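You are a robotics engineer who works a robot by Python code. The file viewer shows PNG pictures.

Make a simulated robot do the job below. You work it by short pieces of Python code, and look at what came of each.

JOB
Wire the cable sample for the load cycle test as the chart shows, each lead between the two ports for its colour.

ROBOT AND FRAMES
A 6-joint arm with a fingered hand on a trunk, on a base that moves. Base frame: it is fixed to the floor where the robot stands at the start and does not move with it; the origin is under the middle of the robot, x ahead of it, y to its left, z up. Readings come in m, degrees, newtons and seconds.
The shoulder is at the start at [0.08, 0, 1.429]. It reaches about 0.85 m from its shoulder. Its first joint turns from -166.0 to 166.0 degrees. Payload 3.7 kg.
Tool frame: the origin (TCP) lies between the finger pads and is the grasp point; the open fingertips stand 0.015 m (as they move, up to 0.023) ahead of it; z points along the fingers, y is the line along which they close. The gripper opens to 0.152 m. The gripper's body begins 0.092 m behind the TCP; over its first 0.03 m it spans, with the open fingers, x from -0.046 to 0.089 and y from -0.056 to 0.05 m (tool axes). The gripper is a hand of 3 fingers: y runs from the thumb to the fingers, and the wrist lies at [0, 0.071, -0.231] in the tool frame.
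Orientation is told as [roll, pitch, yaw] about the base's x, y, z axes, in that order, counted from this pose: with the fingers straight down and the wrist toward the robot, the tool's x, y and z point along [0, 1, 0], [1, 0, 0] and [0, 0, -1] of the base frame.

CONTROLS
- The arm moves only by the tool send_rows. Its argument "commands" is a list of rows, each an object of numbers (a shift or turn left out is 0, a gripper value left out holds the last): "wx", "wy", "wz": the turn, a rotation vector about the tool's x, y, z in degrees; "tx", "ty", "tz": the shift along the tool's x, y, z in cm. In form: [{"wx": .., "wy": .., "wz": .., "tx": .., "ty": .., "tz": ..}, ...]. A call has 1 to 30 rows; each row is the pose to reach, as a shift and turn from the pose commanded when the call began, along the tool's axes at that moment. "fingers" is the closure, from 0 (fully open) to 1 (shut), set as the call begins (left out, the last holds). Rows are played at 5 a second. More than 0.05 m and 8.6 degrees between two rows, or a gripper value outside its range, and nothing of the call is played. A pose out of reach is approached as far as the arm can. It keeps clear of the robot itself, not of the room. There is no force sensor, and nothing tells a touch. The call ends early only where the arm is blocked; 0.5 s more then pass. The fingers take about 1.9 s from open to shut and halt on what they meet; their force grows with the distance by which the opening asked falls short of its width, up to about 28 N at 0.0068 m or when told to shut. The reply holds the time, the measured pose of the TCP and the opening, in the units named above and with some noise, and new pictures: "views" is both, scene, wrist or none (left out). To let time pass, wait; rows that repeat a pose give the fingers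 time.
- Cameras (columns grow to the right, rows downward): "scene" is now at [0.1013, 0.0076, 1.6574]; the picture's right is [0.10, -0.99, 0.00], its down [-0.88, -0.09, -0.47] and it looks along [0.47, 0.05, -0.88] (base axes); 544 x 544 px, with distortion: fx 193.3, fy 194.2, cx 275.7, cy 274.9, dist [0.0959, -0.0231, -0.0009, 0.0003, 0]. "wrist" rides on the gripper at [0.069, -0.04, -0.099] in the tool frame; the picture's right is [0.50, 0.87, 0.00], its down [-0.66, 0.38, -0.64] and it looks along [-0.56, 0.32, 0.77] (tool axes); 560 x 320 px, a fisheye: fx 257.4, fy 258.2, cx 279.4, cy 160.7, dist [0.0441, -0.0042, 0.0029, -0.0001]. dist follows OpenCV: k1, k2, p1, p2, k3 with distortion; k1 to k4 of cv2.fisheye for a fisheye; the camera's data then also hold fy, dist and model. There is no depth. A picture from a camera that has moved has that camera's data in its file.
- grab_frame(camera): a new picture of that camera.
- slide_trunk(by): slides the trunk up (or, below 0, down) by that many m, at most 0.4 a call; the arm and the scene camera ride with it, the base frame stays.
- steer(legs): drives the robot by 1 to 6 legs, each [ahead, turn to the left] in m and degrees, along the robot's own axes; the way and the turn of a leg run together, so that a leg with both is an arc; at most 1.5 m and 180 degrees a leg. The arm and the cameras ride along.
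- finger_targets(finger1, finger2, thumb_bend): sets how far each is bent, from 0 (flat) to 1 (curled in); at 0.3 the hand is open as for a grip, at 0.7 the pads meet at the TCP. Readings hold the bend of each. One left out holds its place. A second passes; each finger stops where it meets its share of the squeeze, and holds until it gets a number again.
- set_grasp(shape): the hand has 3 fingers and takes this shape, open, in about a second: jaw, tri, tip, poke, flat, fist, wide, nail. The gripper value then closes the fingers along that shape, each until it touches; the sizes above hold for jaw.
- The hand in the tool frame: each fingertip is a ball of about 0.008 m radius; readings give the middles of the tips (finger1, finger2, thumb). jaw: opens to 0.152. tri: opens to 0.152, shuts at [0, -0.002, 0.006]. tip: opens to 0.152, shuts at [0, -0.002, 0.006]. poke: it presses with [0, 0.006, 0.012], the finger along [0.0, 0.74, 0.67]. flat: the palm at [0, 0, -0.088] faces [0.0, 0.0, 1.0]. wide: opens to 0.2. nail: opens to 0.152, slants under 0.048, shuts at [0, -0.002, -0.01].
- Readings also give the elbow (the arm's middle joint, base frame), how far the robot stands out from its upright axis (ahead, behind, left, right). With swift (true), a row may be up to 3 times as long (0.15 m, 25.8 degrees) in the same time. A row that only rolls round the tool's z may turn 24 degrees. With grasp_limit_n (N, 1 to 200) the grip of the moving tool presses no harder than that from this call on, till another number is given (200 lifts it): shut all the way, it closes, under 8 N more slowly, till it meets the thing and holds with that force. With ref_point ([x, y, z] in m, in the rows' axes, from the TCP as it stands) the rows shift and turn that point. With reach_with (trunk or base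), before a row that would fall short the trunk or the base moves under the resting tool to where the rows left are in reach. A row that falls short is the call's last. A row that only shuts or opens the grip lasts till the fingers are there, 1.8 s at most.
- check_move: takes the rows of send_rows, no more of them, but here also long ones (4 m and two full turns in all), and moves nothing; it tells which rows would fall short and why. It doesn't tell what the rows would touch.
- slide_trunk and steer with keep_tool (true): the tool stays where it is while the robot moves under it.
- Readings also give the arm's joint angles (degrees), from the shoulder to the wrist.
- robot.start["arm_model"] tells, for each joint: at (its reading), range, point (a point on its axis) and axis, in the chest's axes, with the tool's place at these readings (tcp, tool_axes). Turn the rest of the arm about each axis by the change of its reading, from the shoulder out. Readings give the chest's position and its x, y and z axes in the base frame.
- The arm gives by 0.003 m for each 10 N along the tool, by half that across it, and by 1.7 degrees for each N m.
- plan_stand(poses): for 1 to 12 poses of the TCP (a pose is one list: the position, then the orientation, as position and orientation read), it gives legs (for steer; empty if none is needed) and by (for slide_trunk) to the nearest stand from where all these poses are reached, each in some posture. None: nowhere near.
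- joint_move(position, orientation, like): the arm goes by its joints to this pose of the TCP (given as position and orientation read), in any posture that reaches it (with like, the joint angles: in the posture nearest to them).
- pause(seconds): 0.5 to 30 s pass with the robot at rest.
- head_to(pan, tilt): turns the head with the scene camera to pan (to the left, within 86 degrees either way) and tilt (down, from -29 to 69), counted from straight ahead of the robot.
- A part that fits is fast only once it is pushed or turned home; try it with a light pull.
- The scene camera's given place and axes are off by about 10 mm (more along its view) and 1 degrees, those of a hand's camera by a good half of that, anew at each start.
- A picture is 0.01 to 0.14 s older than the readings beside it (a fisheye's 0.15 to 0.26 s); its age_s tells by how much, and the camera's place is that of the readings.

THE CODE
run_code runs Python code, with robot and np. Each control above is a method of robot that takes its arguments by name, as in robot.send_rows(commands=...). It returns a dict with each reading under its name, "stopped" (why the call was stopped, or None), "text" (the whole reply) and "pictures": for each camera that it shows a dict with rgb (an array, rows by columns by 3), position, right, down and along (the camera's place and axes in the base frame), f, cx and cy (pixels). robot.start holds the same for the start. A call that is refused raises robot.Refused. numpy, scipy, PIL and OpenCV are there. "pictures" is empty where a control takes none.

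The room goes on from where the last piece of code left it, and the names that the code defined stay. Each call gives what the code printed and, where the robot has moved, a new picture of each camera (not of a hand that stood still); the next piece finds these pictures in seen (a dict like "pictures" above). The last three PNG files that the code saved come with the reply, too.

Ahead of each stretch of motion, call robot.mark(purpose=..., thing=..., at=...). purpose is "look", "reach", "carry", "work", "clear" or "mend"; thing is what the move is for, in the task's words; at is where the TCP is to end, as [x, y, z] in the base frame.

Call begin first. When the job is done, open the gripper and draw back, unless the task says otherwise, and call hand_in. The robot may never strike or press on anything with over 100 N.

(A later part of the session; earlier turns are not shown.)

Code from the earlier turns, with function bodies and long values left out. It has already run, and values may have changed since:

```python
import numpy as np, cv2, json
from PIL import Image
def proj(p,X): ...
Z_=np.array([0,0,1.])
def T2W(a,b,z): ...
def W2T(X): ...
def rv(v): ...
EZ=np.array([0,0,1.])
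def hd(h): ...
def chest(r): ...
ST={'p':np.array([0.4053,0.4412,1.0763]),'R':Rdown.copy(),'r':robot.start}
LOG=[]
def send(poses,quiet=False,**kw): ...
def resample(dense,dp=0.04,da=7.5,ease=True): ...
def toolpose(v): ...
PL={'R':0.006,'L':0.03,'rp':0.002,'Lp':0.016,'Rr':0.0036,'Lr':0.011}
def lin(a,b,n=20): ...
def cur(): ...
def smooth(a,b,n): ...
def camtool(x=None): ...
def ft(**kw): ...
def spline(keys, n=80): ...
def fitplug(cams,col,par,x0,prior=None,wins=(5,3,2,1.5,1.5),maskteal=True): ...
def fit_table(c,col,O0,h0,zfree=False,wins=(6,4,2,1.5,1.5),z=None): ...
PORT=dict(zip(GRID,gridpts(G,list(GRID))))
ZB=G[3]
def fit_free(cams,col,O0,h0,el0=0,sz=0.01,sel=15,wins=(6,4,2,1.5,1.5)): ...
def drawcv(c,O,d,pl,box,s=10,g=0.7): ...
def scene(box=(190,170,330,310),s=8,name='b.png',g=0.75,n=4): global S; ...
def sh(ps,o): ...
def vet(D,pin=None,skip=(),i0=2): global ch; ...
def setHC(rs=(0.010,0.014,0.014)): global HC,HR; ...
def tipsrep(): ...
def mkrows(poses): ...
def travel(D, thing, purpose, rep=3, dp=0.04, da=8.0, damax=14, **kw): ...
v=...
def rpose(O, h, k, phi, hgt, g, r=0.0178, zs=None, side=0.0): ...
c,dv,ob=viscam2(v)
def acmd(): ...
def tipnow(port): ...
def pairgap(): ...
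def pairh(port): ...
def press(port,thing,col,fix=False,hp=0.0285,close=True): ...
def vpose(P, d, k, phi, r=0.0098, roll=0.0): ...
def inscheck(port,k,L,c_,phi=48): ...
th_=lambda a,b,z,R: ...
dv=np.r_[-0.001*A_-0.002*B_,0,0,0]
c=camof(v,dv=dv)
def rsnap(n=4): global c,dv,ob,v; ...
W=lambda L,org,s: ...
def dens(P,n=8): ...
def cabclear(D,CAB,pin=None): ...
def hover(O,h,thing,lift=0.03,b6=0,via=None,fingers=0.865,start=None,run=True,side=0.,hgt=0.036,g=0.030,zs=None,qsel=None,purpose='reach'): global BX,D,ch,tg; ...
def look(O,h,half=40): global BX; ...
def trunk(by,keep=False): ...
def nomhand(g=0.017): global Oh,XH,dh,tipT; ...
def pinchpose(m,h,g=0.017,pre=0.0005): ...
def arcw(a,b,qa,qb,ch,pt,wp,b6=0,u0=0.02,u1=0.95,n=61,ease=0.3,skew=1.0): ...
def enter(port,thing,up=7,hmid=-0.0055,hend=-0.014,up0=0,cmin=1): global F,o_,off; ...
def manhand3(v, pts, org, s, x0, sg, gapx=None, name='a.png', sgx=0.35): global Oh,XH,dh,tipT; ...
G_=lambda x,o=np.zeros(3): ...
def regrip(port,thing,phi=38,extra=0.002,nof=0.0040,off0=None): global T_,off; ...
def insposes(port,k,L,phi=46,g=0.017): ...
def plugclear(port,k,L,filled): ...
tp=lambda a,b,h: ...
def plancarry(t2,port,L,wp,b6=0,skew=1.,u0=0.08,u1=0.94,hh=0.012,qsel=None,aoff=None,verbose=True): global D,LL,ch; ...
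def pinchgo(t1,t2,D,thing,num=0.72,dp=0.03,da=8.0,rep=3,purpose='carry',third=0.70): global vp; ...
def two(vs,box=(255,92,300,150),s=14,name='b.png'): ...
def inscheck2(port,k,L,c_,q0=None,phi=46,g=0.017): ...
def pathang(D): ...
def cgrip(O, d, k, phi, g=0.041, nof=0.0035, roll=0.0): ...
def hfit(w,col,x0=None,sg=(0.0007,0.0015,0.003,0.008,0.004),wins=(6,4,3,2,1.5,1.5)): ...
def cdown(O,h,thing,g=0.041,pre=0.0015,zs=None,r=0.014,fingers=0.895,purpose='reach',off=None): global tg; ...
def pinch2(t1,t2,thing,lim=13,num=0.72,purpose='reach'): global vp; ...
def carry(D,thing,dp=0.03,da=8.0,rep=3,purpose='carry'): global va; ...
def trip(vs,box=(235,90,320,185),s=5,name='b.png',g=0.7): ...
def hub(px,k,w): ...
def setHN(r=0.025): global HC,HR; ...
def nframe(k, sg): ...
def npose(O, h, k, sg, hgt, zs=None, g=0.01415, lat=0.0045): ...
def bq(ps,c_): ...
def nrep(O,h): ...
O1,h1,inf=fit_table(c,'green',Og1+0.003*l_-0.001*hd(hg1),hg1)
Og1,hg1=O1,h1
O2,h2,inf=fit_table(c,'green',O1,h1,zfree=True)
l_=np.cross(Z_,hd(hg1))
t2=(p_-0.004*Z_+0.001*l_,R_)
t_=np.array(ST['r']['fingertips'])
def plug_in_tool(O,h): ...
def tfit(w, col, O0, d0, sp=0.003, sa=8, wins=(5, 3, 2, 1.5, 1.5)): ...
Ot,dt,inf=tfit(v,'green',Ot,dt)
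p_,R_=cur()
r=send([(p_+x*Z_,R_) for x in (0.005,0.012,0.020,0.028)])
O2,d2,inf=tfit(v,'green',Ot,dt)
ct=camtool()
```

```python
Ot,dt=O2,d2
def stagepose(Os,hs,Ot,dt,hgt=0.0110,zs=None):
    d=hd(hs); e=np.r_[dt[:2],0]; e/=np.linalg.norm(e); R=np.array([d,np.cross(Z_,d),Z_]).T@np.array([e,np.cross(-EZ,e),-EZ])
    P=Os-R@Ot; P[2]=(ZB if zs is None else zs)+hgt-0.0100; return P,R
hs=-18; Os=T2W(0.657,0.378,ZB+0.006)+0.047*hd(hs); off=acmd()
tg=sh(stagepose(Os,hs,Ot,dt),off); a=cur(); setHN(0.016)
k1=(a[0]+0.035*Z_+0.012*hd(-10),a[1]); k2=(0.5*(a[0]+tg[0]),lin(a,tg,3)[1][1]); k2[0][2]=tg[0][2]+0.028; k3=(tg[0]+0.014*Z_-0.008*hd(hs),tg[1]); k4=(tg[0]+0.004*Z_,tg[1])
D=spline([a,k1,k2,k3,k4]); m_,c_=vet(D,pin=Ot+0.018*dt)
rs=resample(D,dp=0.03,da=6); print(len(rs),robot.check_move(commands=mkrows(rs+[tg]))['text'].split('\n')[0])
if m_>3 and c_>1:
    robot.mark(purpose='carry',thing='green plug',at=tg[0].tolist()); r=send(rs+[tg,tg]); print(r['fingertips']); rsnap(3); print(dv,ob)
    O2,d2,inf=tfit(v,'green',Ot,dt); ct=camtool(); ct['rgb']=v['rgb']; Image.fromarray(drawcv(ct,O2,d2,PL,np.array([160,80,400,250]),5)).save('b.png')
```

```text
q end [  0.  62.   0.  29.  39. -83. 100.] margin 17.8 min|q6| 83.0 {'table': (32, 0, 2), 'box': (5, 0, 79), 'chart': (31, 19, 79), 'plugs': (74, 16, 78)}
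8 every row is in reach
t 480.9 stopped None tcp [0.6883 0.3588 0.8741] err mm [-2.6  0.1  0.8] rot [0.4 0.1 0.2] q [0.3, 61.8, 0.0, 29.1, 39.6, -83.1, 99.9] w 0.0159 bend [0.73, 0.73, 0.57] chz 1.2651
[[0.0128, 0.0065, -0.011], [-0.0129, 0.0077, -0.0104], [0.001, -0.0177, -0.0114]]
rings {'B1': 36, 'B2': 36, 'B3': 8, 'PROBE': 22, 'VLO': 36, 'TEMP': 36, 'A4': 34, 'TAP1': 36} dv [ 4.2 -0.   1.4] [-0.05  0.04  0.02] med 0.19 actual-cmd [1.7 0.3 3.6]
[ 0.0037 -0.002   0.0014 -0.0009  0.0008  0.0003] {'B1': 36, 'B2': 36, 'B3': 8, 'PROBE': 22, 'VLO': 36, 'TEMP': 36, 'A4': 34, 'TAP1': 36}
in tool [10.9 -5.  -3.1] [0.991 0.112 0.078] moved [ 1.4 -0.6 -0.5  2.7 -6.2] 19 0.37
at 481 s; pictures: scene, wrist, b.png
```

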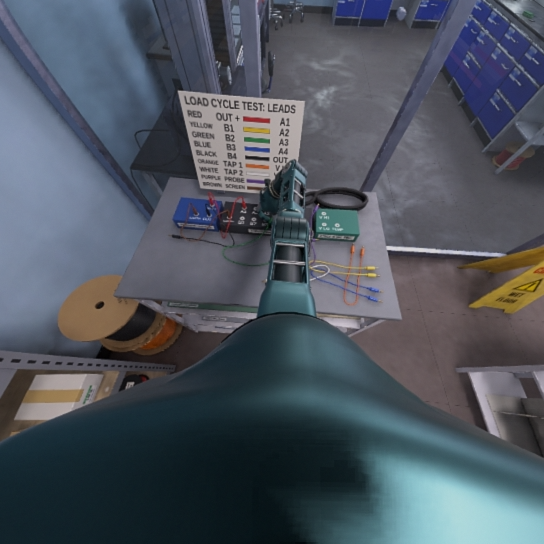

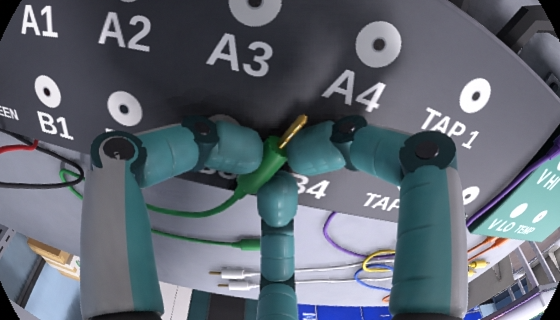

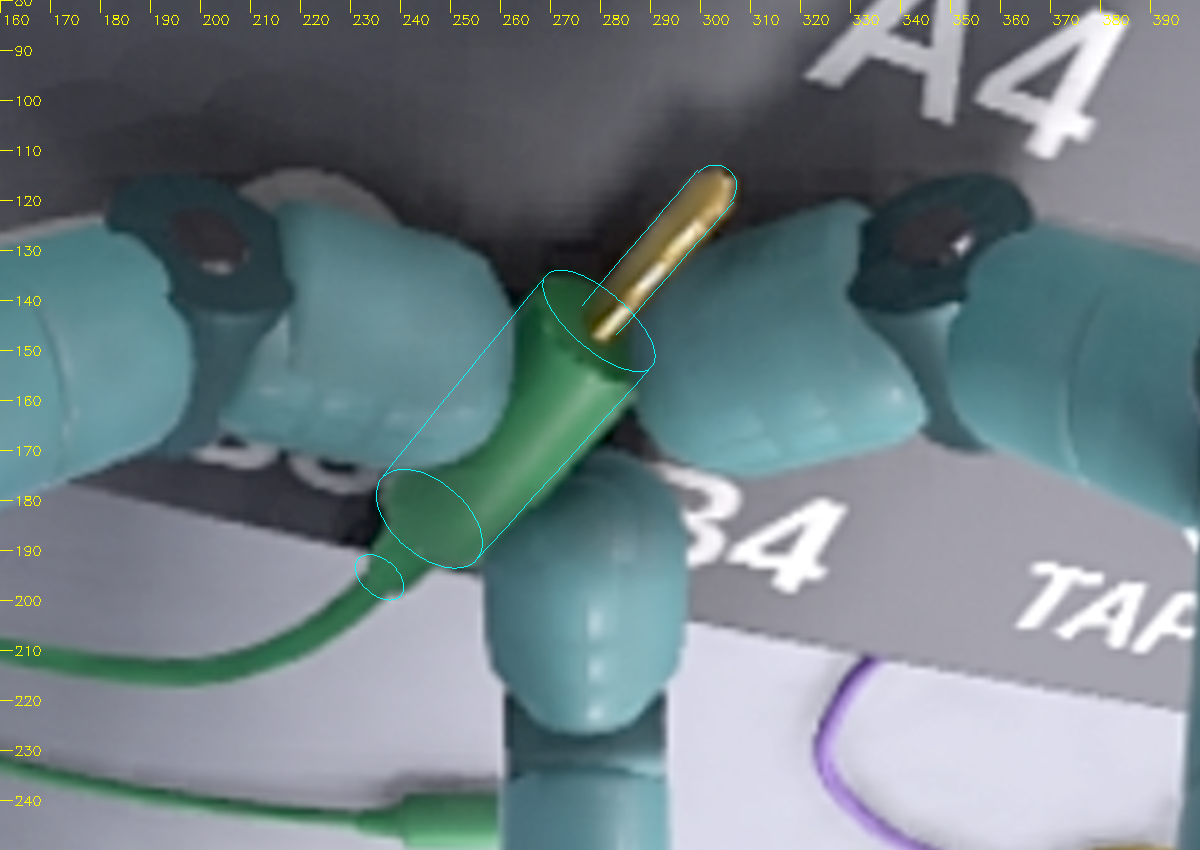

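```python
scene((190,190,330,310),8,'a.png',0.75,3)
Image.fromarray((255*(v['rgb']/255.)**0.7).astype(np.uint8)).crop((0,100,320,320)).resize((1280,880),Image.LANCZOS).save('b.png')
p,R=toolpose(v); p=p+dv[:3]; R=rv(dv[3:])@R; Ow=p+R@O2; dw=R@d2; print(W2T(Ow),W2T(dw),W2T(Ow-0.0383*dw)); print(W2T(p+np.array(v['r']['fingertips'])@R.T))
```

```text
[0.7043 0.3615 0.8799] [ 0.9452 -0.3161 -0.0816] [0.6681 0.3736 0.8831]
[[0.7038 0.3498 0.8878]
 [0.6784 0.354  0.8873]
 [0.6973 0.376  0.8883]]
at 481 s; pictures: a.png, b.png
```

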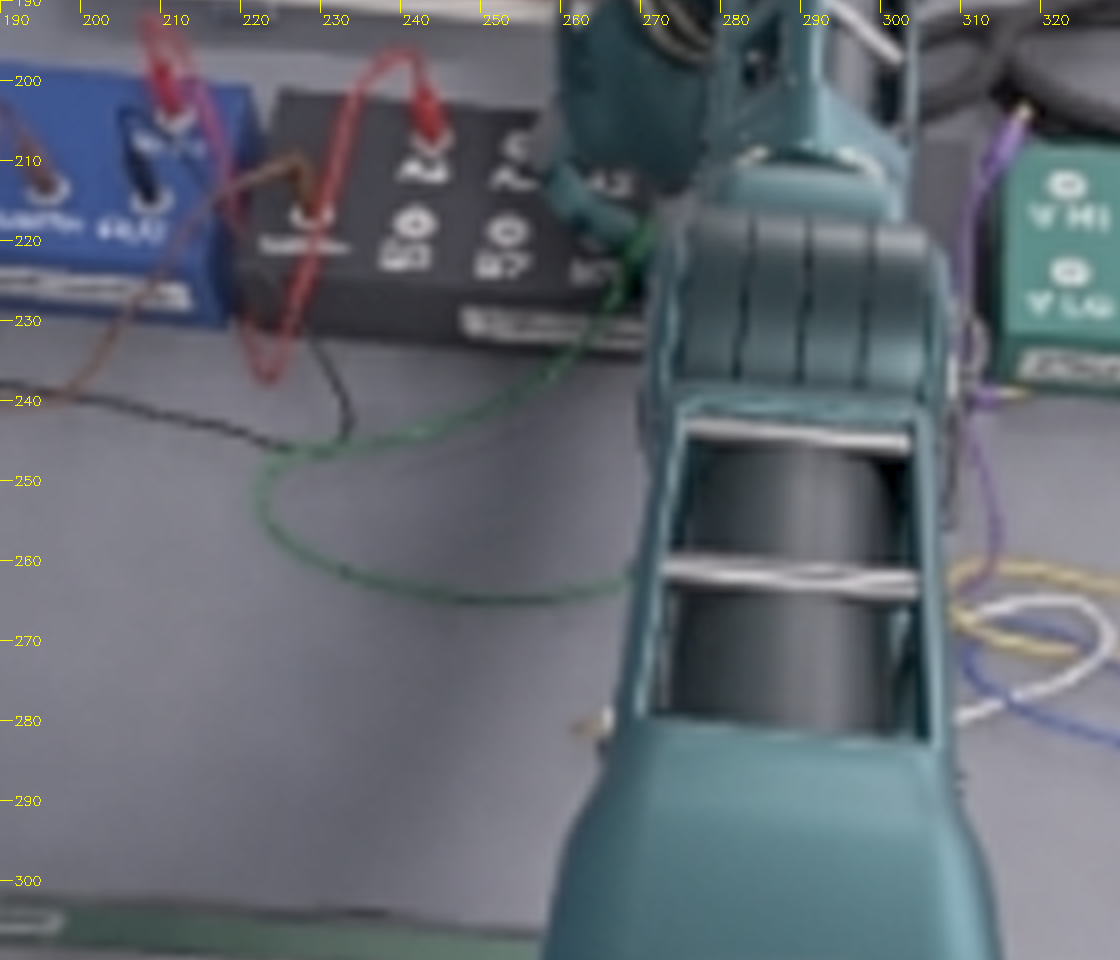

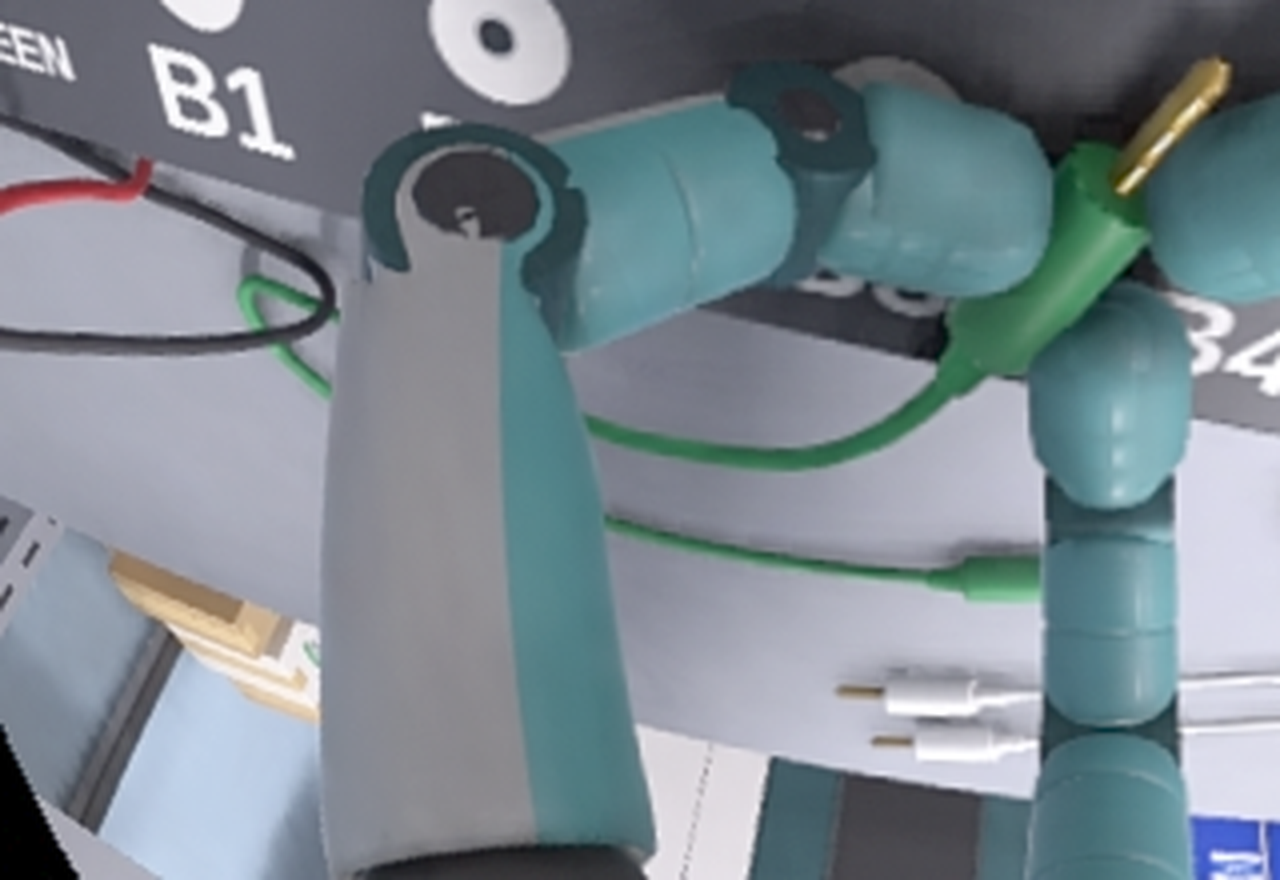

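```python
p_,R_=cur(); robot.mark(purpose='clear',thing='green plug',at=(p_+0.03*Z_).tolist())
r=send([(p_,R_)]*3,fingers=0.81); print(r['fingertips']); rsnap(3)
O1,h1,inf=fit_table(c,'green',T2W(*W2T(Ow)[:2],ZB+0.006),-20,z=ZB+0.006); print(W2T(O1),h1,inf['n'],inf['rms'])
Image.fromarray(drawcv(c,O1,hd(h1),PL,np.array([160,80,400,250]),5)).save('b.png')
```

```text
t 482.8 stopped None tcp [0.6883 0.359  0.8731] err mm [-2.6  0.4 -0.2] rot [0.4 0.2 0.1] q [0.3, 61.6, 0.0, 29.2, 39.5, -83.1, 99.9] w 0.0284 bend [0.71, 0.71, 0.55] chz 1.265
[[0.0166, 0.0094, -0.0113], [-0.0156, 0.0088, -0.0114], [-0.0001, -0.0206, -0.0119]]
rings {'B1': 36, 'B2': 33, 'B4': 16, 'TAP2': 14, 'VLO': 36, 'TEMP': 36, 'A3': 16, 'A4': 32, 'TAP1': 36} dv [ 3.6 -0.4  2.2] [-0.07 -0.03  0.07] med 0.25 actual-cmd [1.6 0.5 2.8]
[0.6974 0.3584 0.879 ] -34.00812389760604 43 0.4342976447746577
at 483 s; pictures: scene, wrist, b.png
```

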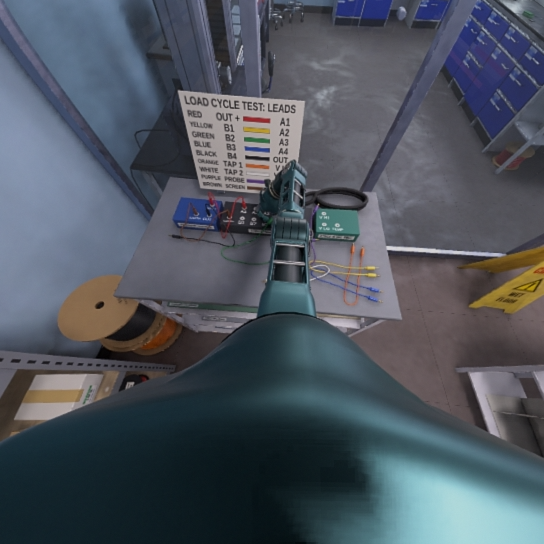

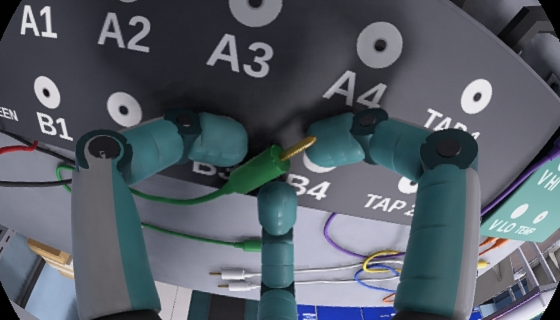

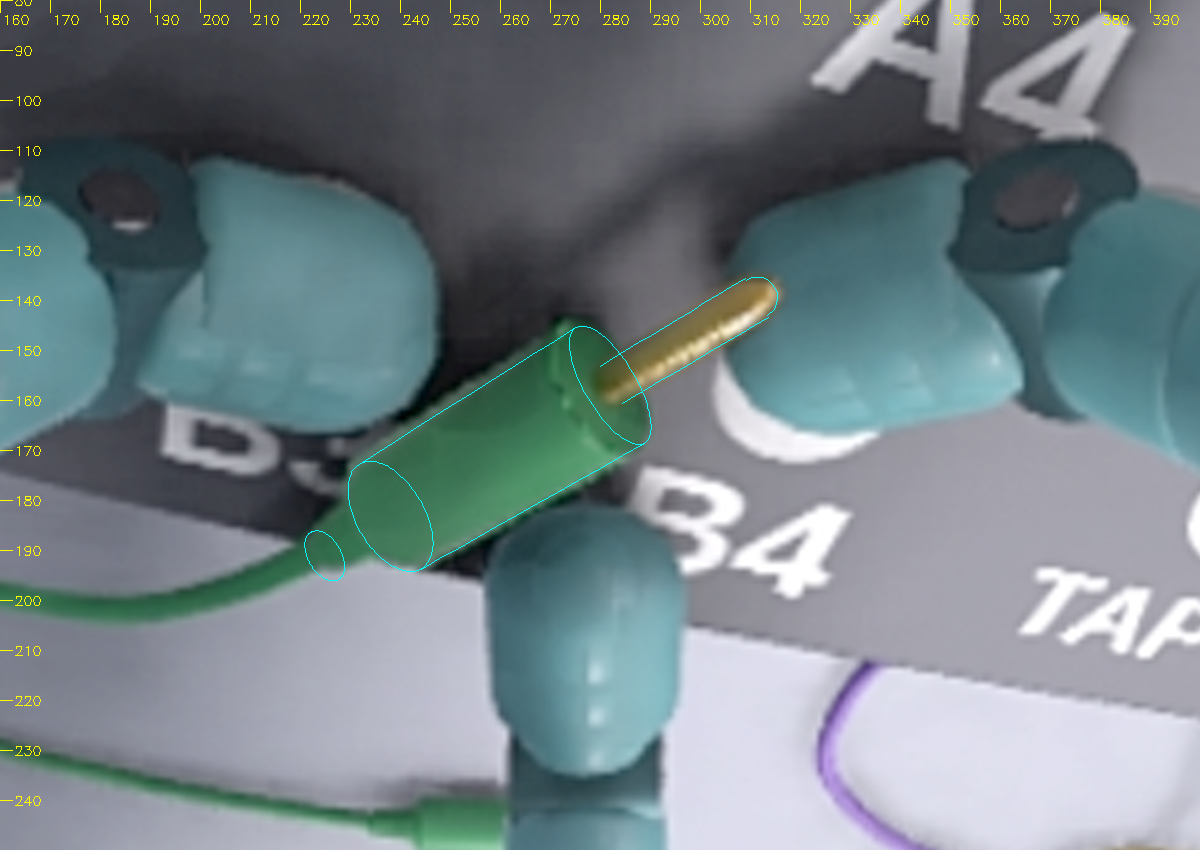

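```python
for el in (0,12):
    O_,d_,inf=fit_free([c],'green',O1+np.array([0,0,0.0003*el]),-34,el,sz=0.004,sel=12); print(W2T(O_-0.0283*d_),W2T(O_-0.0383*d_),W2T(O_+0.018*d_))
p,R=toolpose(v); p=p+dv[:3]; R=rv(dv[3:])@R; print(W2T(p+np.array(v['r']['fingertips'])@R.T))
Image.fromarray(drawcv(c,O_,d_,PL,np.array([200,110,340,220]),8)).save('b.png')
```

```text
fit [0.6983 0.3592 0.8808] h,el [-30.7   5.4] sd [0.7 0.4 1.  1.1 1.7] 45 0.42
[0.674  0.3736 0.8781] [0.6655 0.3787 0.8772] [0.7137 0.35   0.8825]
fit [0.6991 0.3596 0.8821] h,el [-29.5   7.1] sd [0.7 0.4 1.1 1.1 1.6] 42 0.42
[0.6746 0.3735 0.8786] [0.666  0.3784 0.8774] [0.7146 0.3508 0.8843]
[[0.7068 0.3464 0.8873]
 [0.6755 0.3537 0.8875]
 [0.6968 0.3792 0.888 ]]
at 483 s; pictures: b.png
```

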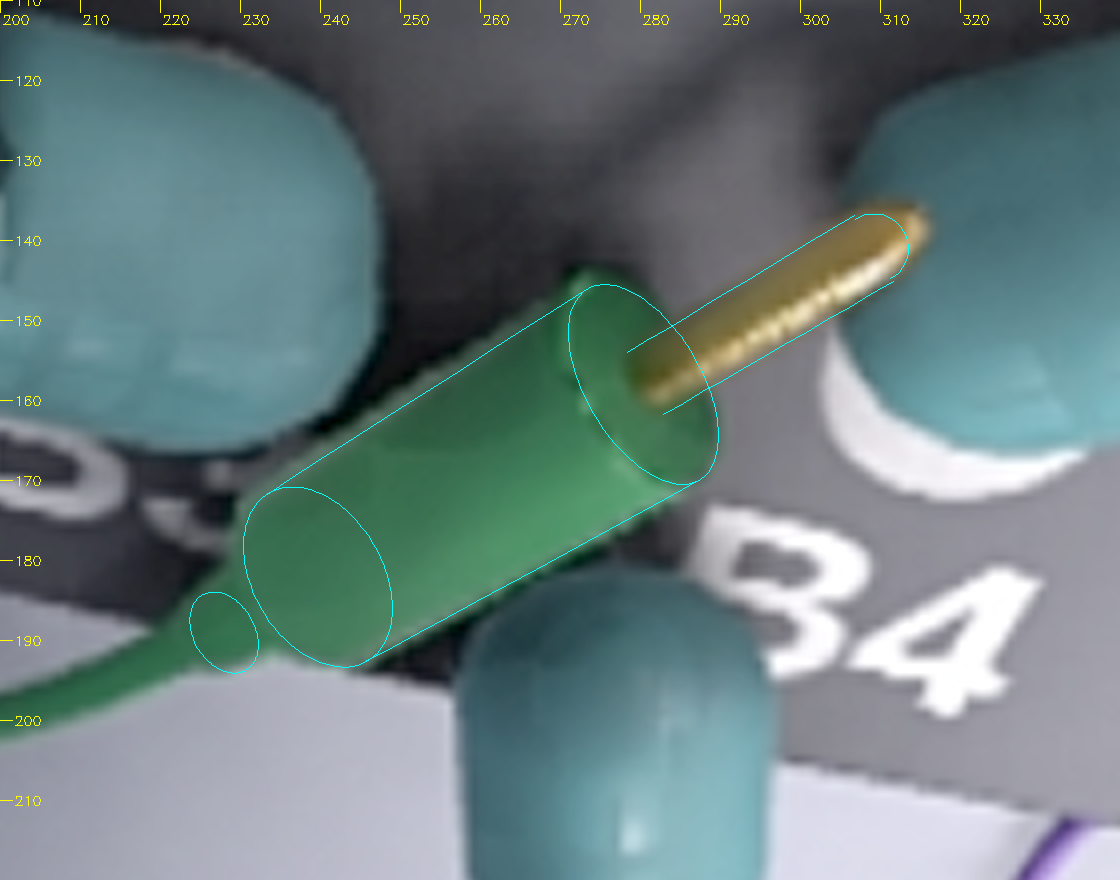

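```python
p_,R_=cur(); l_=np.cross(Z_,hd(-18)); robot.mark(purpose='clear',thing='green plug',at=(p_+0.04*Z_).tolist())
r=send([(p_+0.002*Z_-0.001*l_,R_),(p_+0.008*Z_-0.003*l_,R_),(p_+0.02*Z_-0.004*l_,R_),(p_+0.035*Z_-0.004*l_,R_),(p_+0.04*Z_-0.004*l_,R_)],fingers=0.74); print(r['fingertips']); rsnap(4); cA=c
Image.fromarray((255*(v['rgb']/255.)**0.7).astype(np.uint8)).crop((0,0,400,280)).resize((1600,1120),Image.LANCZOS).save('b.png')
```

```text
t 484.2 stopped None tcp [0.6874 0.3565 0.9123] err mm [-2.3  1.7 -1. ] rot [0.3 0.1 0.1] q [0.6, 60.7, 0.0, 39.9, 39.2, -90.8, 105.8] w 0.0389 bend [0.64, 0.64, 0.52] chz 1.265
[[0.0239, 0.0137, -0.0098], [-0.0232, 0.0138, -0.0095], [-0.0003, -0.0277, -0.0091]]
rings {'SCREEN': 24, 'B1': 36, 'B2': 36, 'B3': 31, 'B4': 24, 'VLO': 36, 'TEMP': 36, 'A4': 35, 'TAP1': 36, 'VHI': 36} dv [ 3.9  0.6 -1.9] [0.   0.09 0.08] med 0.17 actual-cmd [ 1.5  1.2 -2. ]
at 484 s; pictures: scene, wrist, b.png
```

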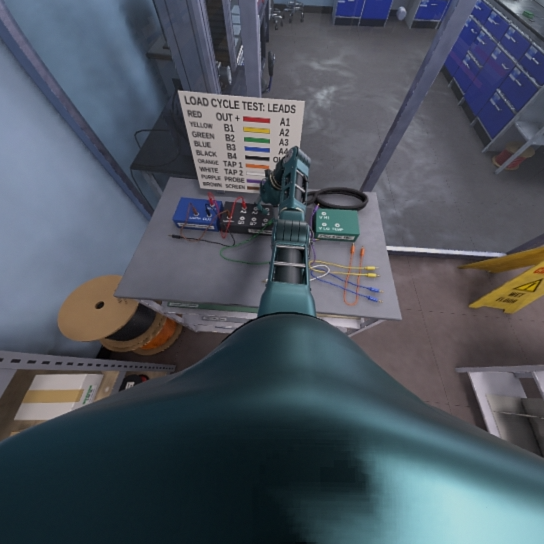

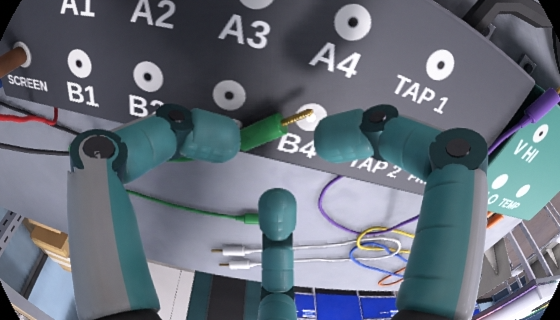

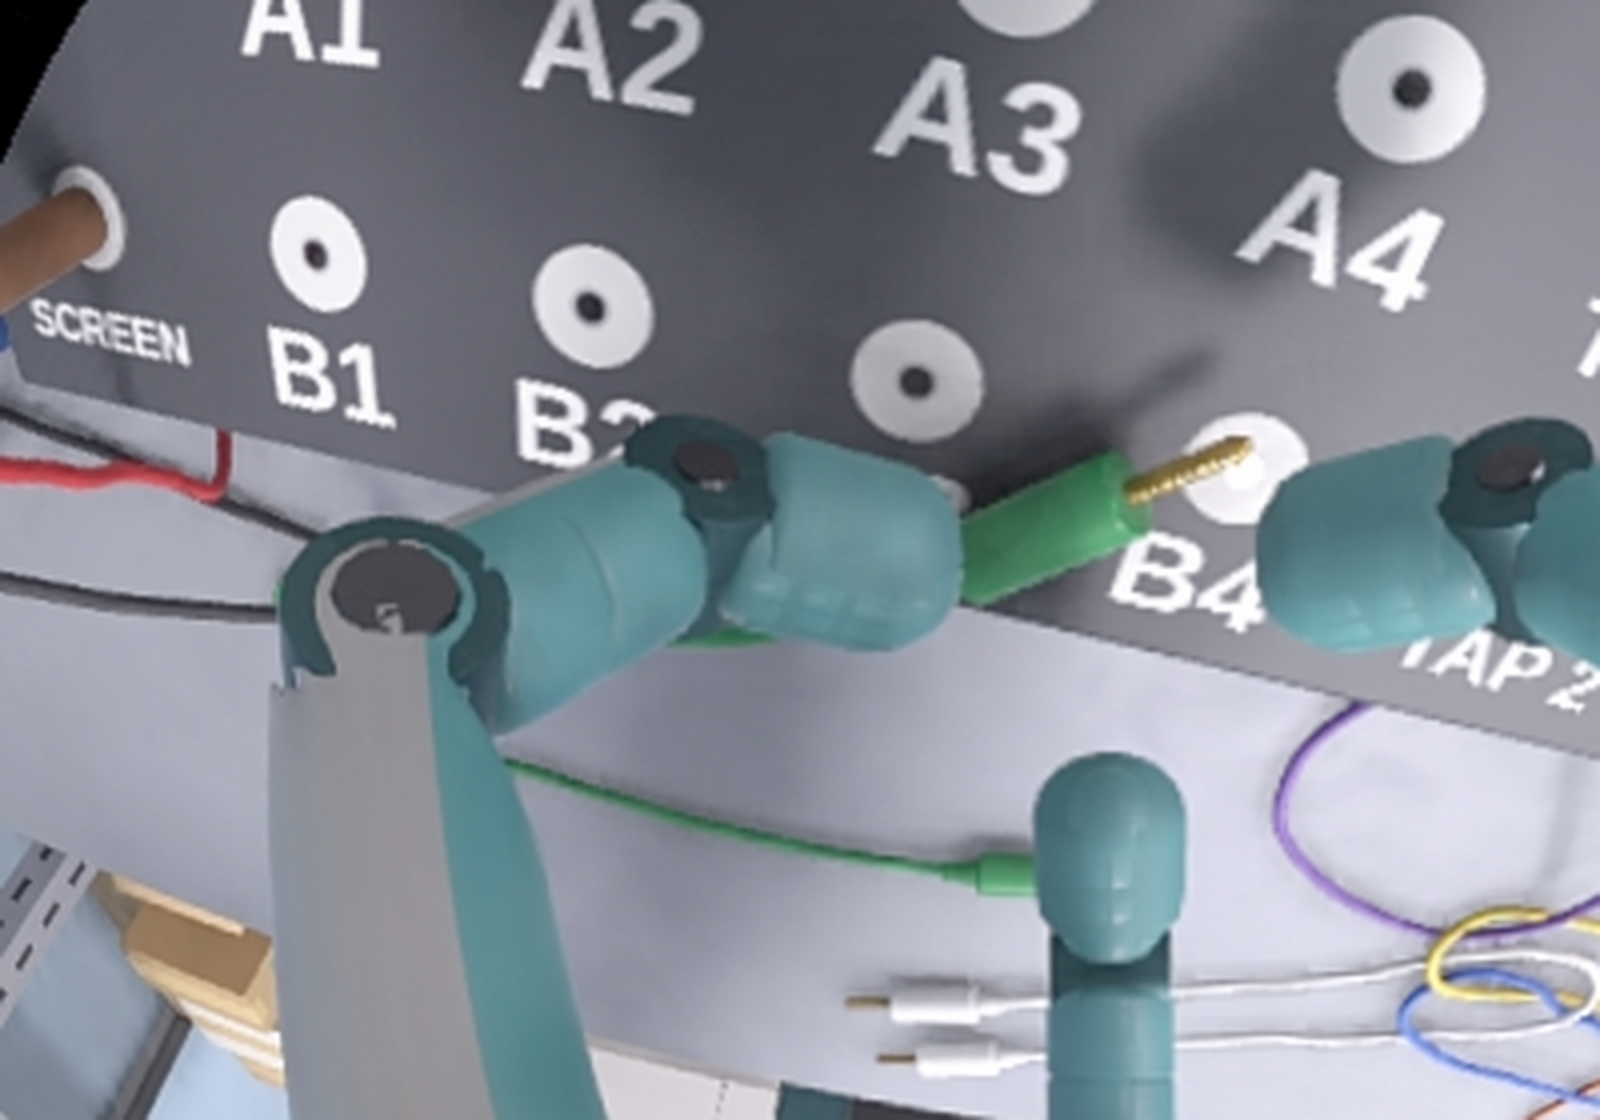

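```python
for el,h_ in ((5,-40),(15,-35)):
    O_,d_,inf=fit_free([c],'green',T2W(0.697,0.358,0.880+0.0004*el),h_,el,sz=0.004,sel=10); print(W2T(O_-0.0283*d_),W2T(O_-0.0383*d_),W2T(O_+0.018*d_))
Image.fromarray(drawcv(c,O_,d_,PL,np.array([215,80,335,170]),9)).save('b.png'); scene((200,200,300,280),11,'a.png',0.75,3)
for nm in ('OUT+','A1','SCREEN','EARTH','OUT-'): print(nm,W2T(PORT[nm]))
```

```text
fit [0.6965 0.3555 0.8858] h,el [-43.    5.6] sd [0.7 0.4 1.3 1.  1.6] 53 0.43
[0.6759 0.3747 0.883 ] [0.6686 0.3815 0.882 ] [0.7096 0.3433 0.8875]
fit [0.6977 0.3561 0.8879] h,el [-41.9   7.5] sd [0.6 0.3 1.1 0.8 1.3] 53 0.34
[0.6768 0.3749 0.8842] [0.6694 0.3815 0.8829] [0.7109 0.3442 0.8902]
OUT+ [0.7544 0.6285 0.873 ]
A1 [0.7563 0.4885 0.873 ]
SCREEN [0.6956 0.5427 0.873 ]
EARTH [0.6937 0.6827 0.873 ]
OUT- [0.6945 0.6277 0.873 ]
at 484 s; pictures: b.png, a.png
```

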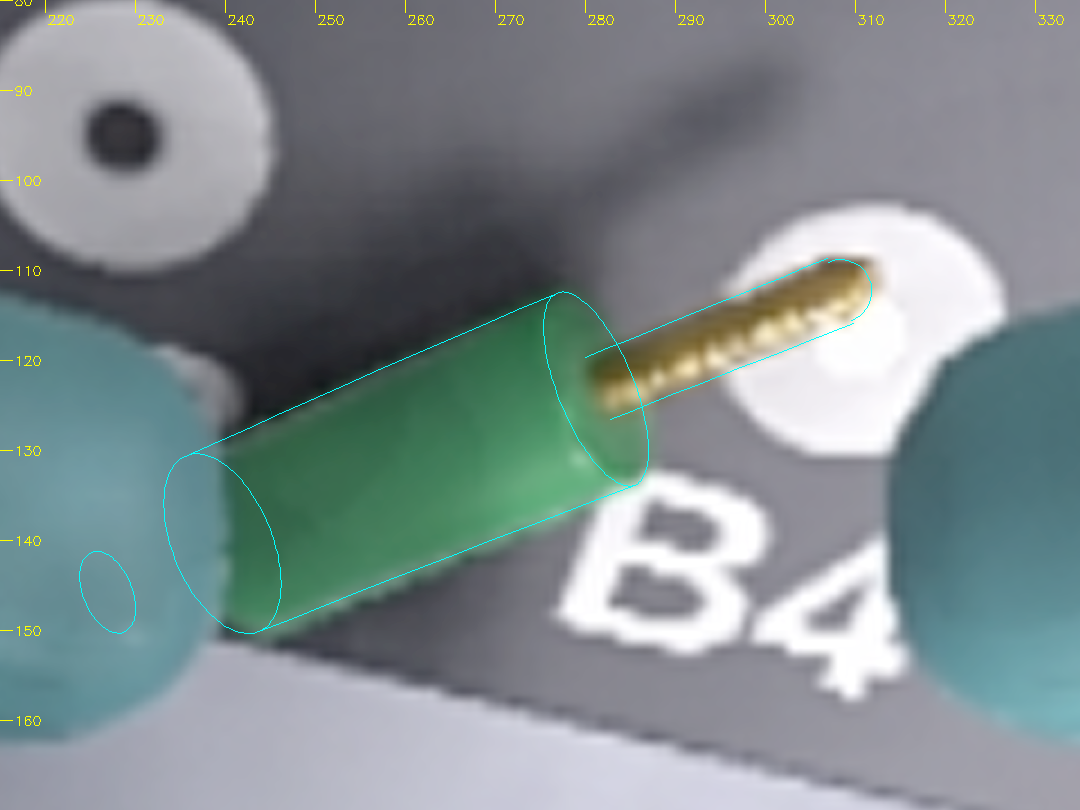

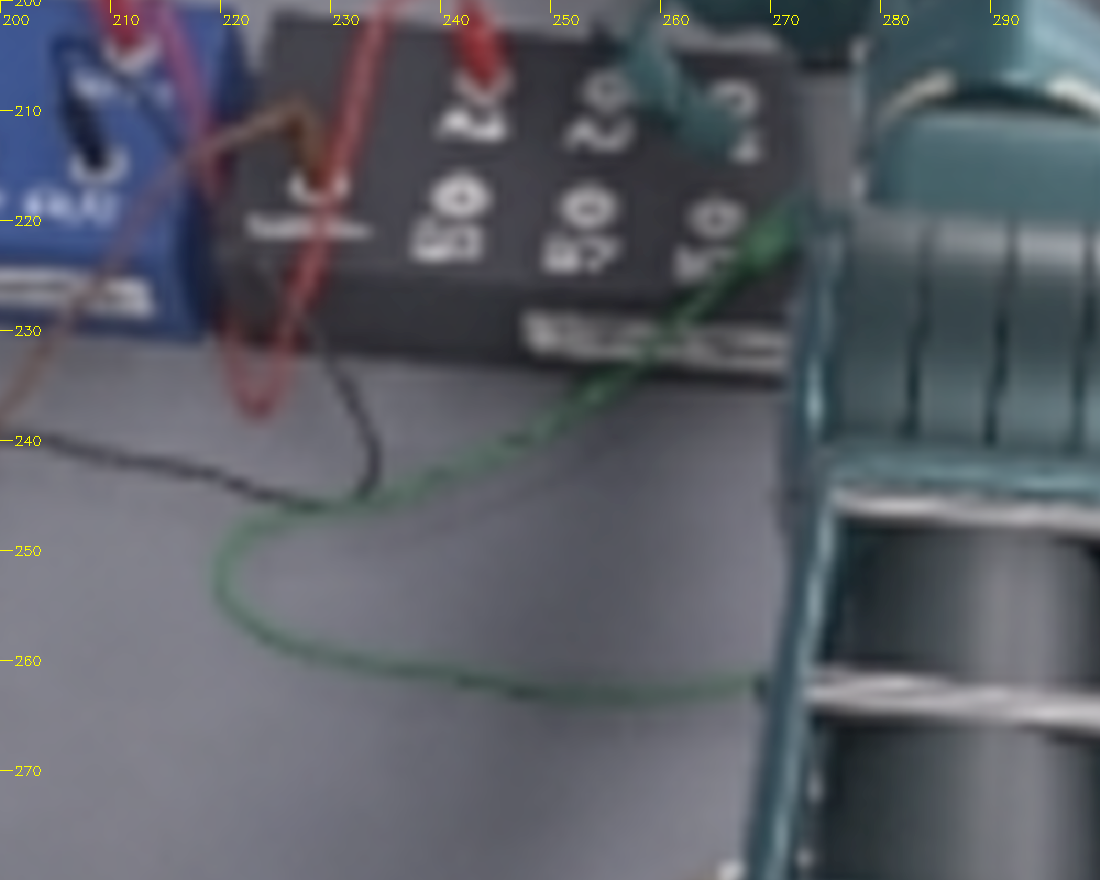

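```python
Og1=T2W(0.697,0.356,0.886); hg1=-42; K_=1; PHI=38; vA=v; cA=c
ch=chest(ST['r']); a=cur(); tg=rpose(Og1,hg1,1,PHI,0.034,0.040,zs=ZB); setHN(0.028)
D=lin(a,tg,30); m_,c_=vet(D); setHC((0.02,0.018,0.018)); vet([tg]*3)
if m_>3 and c_>5:
    travel(D,'green plug','reach',rep=2); ft(finger1=0.63,finger2=0.648,thumb_bend=0.648); rsnap(5)
    O_,d_,inf=fit_free([cA,c],'green',Og1,hg1,8,sz=0.004,sel=10); print(W2T(O_-0.0283*d_),W2T(O_-0.0383*d_),W2T(O_+0.018*d_))
    u=proj(c,O_-0.014*d_)[0].round().astype(int); BX=(u[0]-55,max(0,u[1]-50),u[0]+55,max(0,u[1]-50)+100); Image.fromarray(drawcv(c,O_,d_,PL,np.array(BX),9)).save('a.png'); Image.fromarray(drawcv(cA,O_,d_,PL,np.array([215,80,335,170]),8)).save('b.png')
```

```text
q end [-20.  29.   0.  91.  -6. -77. 105.] margin 21.7 min|q6| 77.0 {'table': (75, 8, 29), 'box': (22, 14, 29), 'chart': (39, 19, 2), 'plugs': (72, 16, 29)}
q end [-20.  29.   0.  91.  -6. -77. 105.] margin 37.6 min|q6| 77.0 {'table': (75, 6, 2), 'box': (22, 6, 2), 'chart': (128, 19, 2), 'plugs': (85, 16, 2)}
t 486.3 stopped None tcp [0.6651 0.3834 0.9169] err mm [-2.7  1.2 -0.8] rot [ 0.1  0.1 -0. ] q [-20.4, 28.9, 0.0, 91.8, -6.0, -77.7, 105.5] w 0.0389 bend [0.64, 0.64, 0.52] chz 1.2651
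t 487.6 stopped None tcp [0.6652 0.3833 0.9168] err mm [-2.6  1.  -0.9] rot [ 0.1  0.2 -0.1] q [-20.4, 28.9, 0.0, 91.8, -6.0, -77.7, 105.5] w 0.0232 bend [0.67, 0.67, 0.59] chz 1.265
tips r,z [(0.0231, -0.0071), (0.0223, -0.0078), (0.0208, -0.0035)]
rings {'B1': 36, 'B2': 36, 'B3': 26, 'B4': 23, 'TAP2': 12, 'A3': 25, 'A4': 36, 'TAP1': 36, 'VHI': 34} dv [0.4 1.3 1.2] [ 0.11 -0.04  0.11] med 0.19 actual-cmd [-1.6  3.   1. ]
fit [0.6953 0.3549 0.884 ] h,el [-40.    7.7] sd [0.1 0.1 0.2 0.5 0.8] 101 0.53
[0.6739 0.3729 0.8802] [0.6663 0.3793 0.8788] [0.709  0.3434 0.8864]
at 488 s; pictures: scene, wrist, a.png, b.png
```

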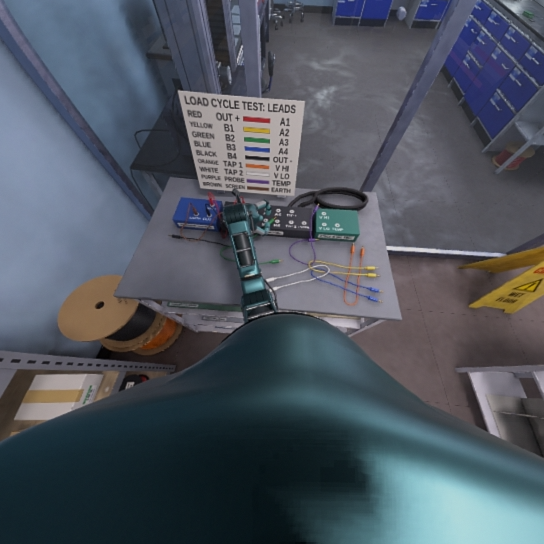

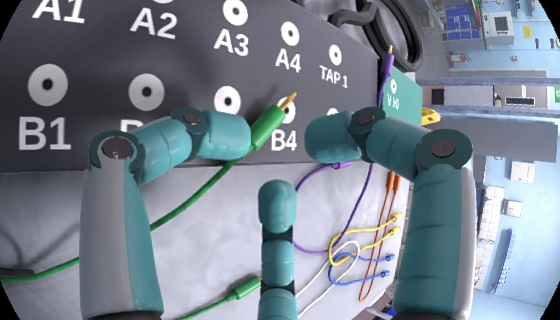

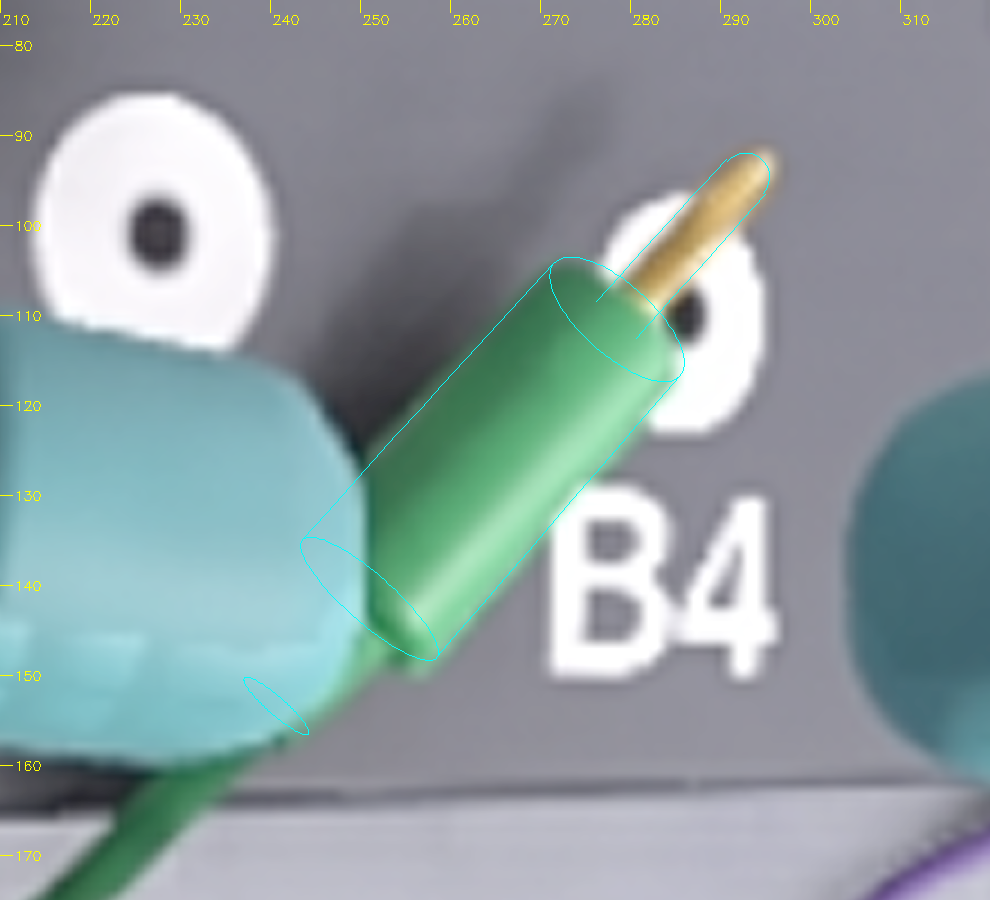

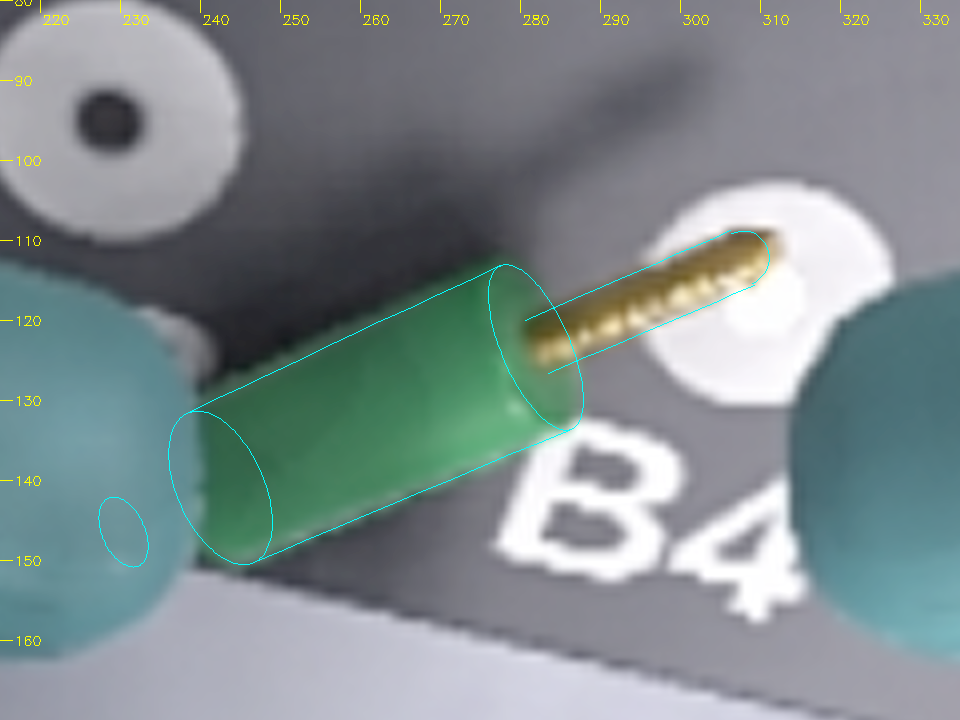

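```python
Og1,dg1=O_,d_; hg1=-40.
ft(finger1=0.63,finger2=0.648,thumb_bend=0.648)
```

```text
t 488.9 stopped None tcp [0.6652 0.3833 0.9168] err mm [-2.6  1.  -0.9] rot [ 0.1  0.2 -0.1] q [-20.4, 28.9, 0.0, 91.8, -6.0, -77.7, 105.5] w 0.0084 bend [0.7, 0.7, 0.64] chz 1.265
tips r,z [(0.0159, -0.0046), (0.0154, -0.0042), (0.01, -0.0043)]
at 489 s; pictures: scene, wrist
```

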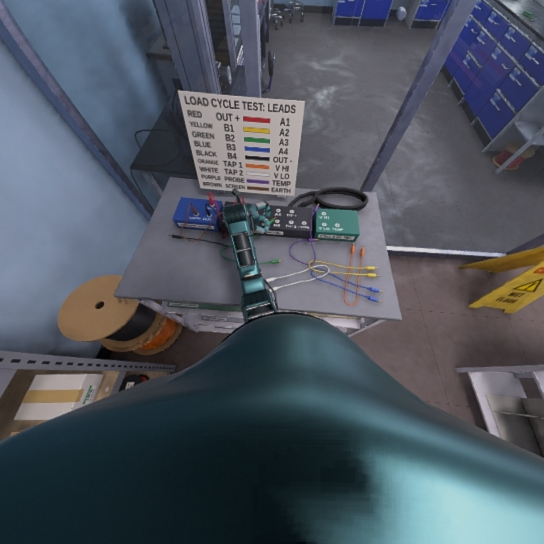

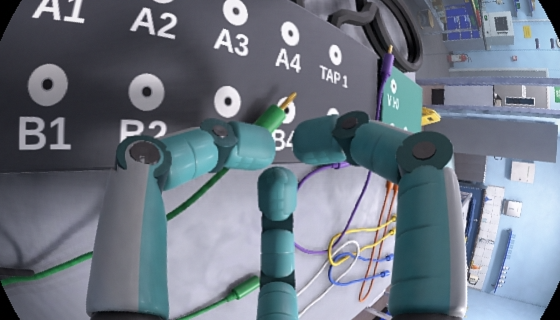

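```python
p_,R_=cur(); robot.mark(purpose='reach',thing='green plug',at=(p_+0.016*Z_).tolist())
send([(p_+0.008*Z_,R_),(p_+0.016*Z_,R_)],quiet=True)
r=robot.set_grasp(shape='jaw'); ST['r']=r; LOG.append(r)
off=acmd(); tg=sh(rpose(Og1,hg1,1,PHI,0.026,0.024,zs=ZB),off); robot.mark(purpose='reach',thing='green plug',at=tg[0].tolist())
a=cur(); send([a]*4+smooth(a,tg,6)+[tg]*2,fingers=0.855); tipsrep(); rsnap(4)
O_,d_,inf=fit_free([c],'green',Og1,hg1,8,sz=0.001,sel=3)
Image.fromarray(drawcv(c,Og1,dg1,PL,np.array([215,70,345,190]),8)).save('a.png')
def trep(O,d):
    p,R=toolpose(v); p=p+dv[:3]; R=rv(dv[3:])@R; X=p+np.array(v['r']['fingertips'])@R.T; l=np.cross(Z_,d); l/=np.linalg.norm(l); n=np.cross(d,l)
    out=np.c_[-(X-O)@d,(X-O)@l,(X-O)@n,X[:,2]-ZB]; m=out[[i for i in range(3) if i!=K_-1]].mean(0); print('tips (g,side,over axis,over box)',(out*1000).round(1).tolist(),'pair mid',(m*1000).round(1)); return m
m=trep(Og1,dg1)
```

```text
t 495.4 stopped None tcp [0.6767 0.3677 0.9081] err mm [-2.4  0.9 -0.6] rot [ 0.1 -0.3  0. ] q [-17.4, 28.4, 0.0, 90.3, -2.6, -75.0, 101.2] w 0.0218 bend [0.65, 0.64, 0.65] chz 1.265
tips [[16.2, 9.3, 5.8], [-16.9, 9.7, 6.7], [-0.4, -18.7, 5.4]] gap 32.9
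rings {'B1': 23, 'B2': 36, 'B3': 18, 'B4': 24, 'A3': 30, 'A4': 36, 'TAP1': 36, 'VHI': 34} dv [1.  2.6 0.7] [-0.04 -0.07 -0.08] med 0.17 actual-cmd [-1.2  2.7  0.6]
fit [0.6947 0.3542 0.883 ] h,el [-38.8   9.6] sd [0.1 0.6 0.6 0.8 1.1] 39 0.52
tips (g,side,over axis,over box) [[1.7, -0.1, 37.1, 47.5], [21.4, -16.9, 16.5, 24.4], [22.3, 16.0, 17.7, 25.4]] pair mid [21.8 -0.4 17.1 24.9]
at 495 s; pictures: scene, wrist, a.png
```

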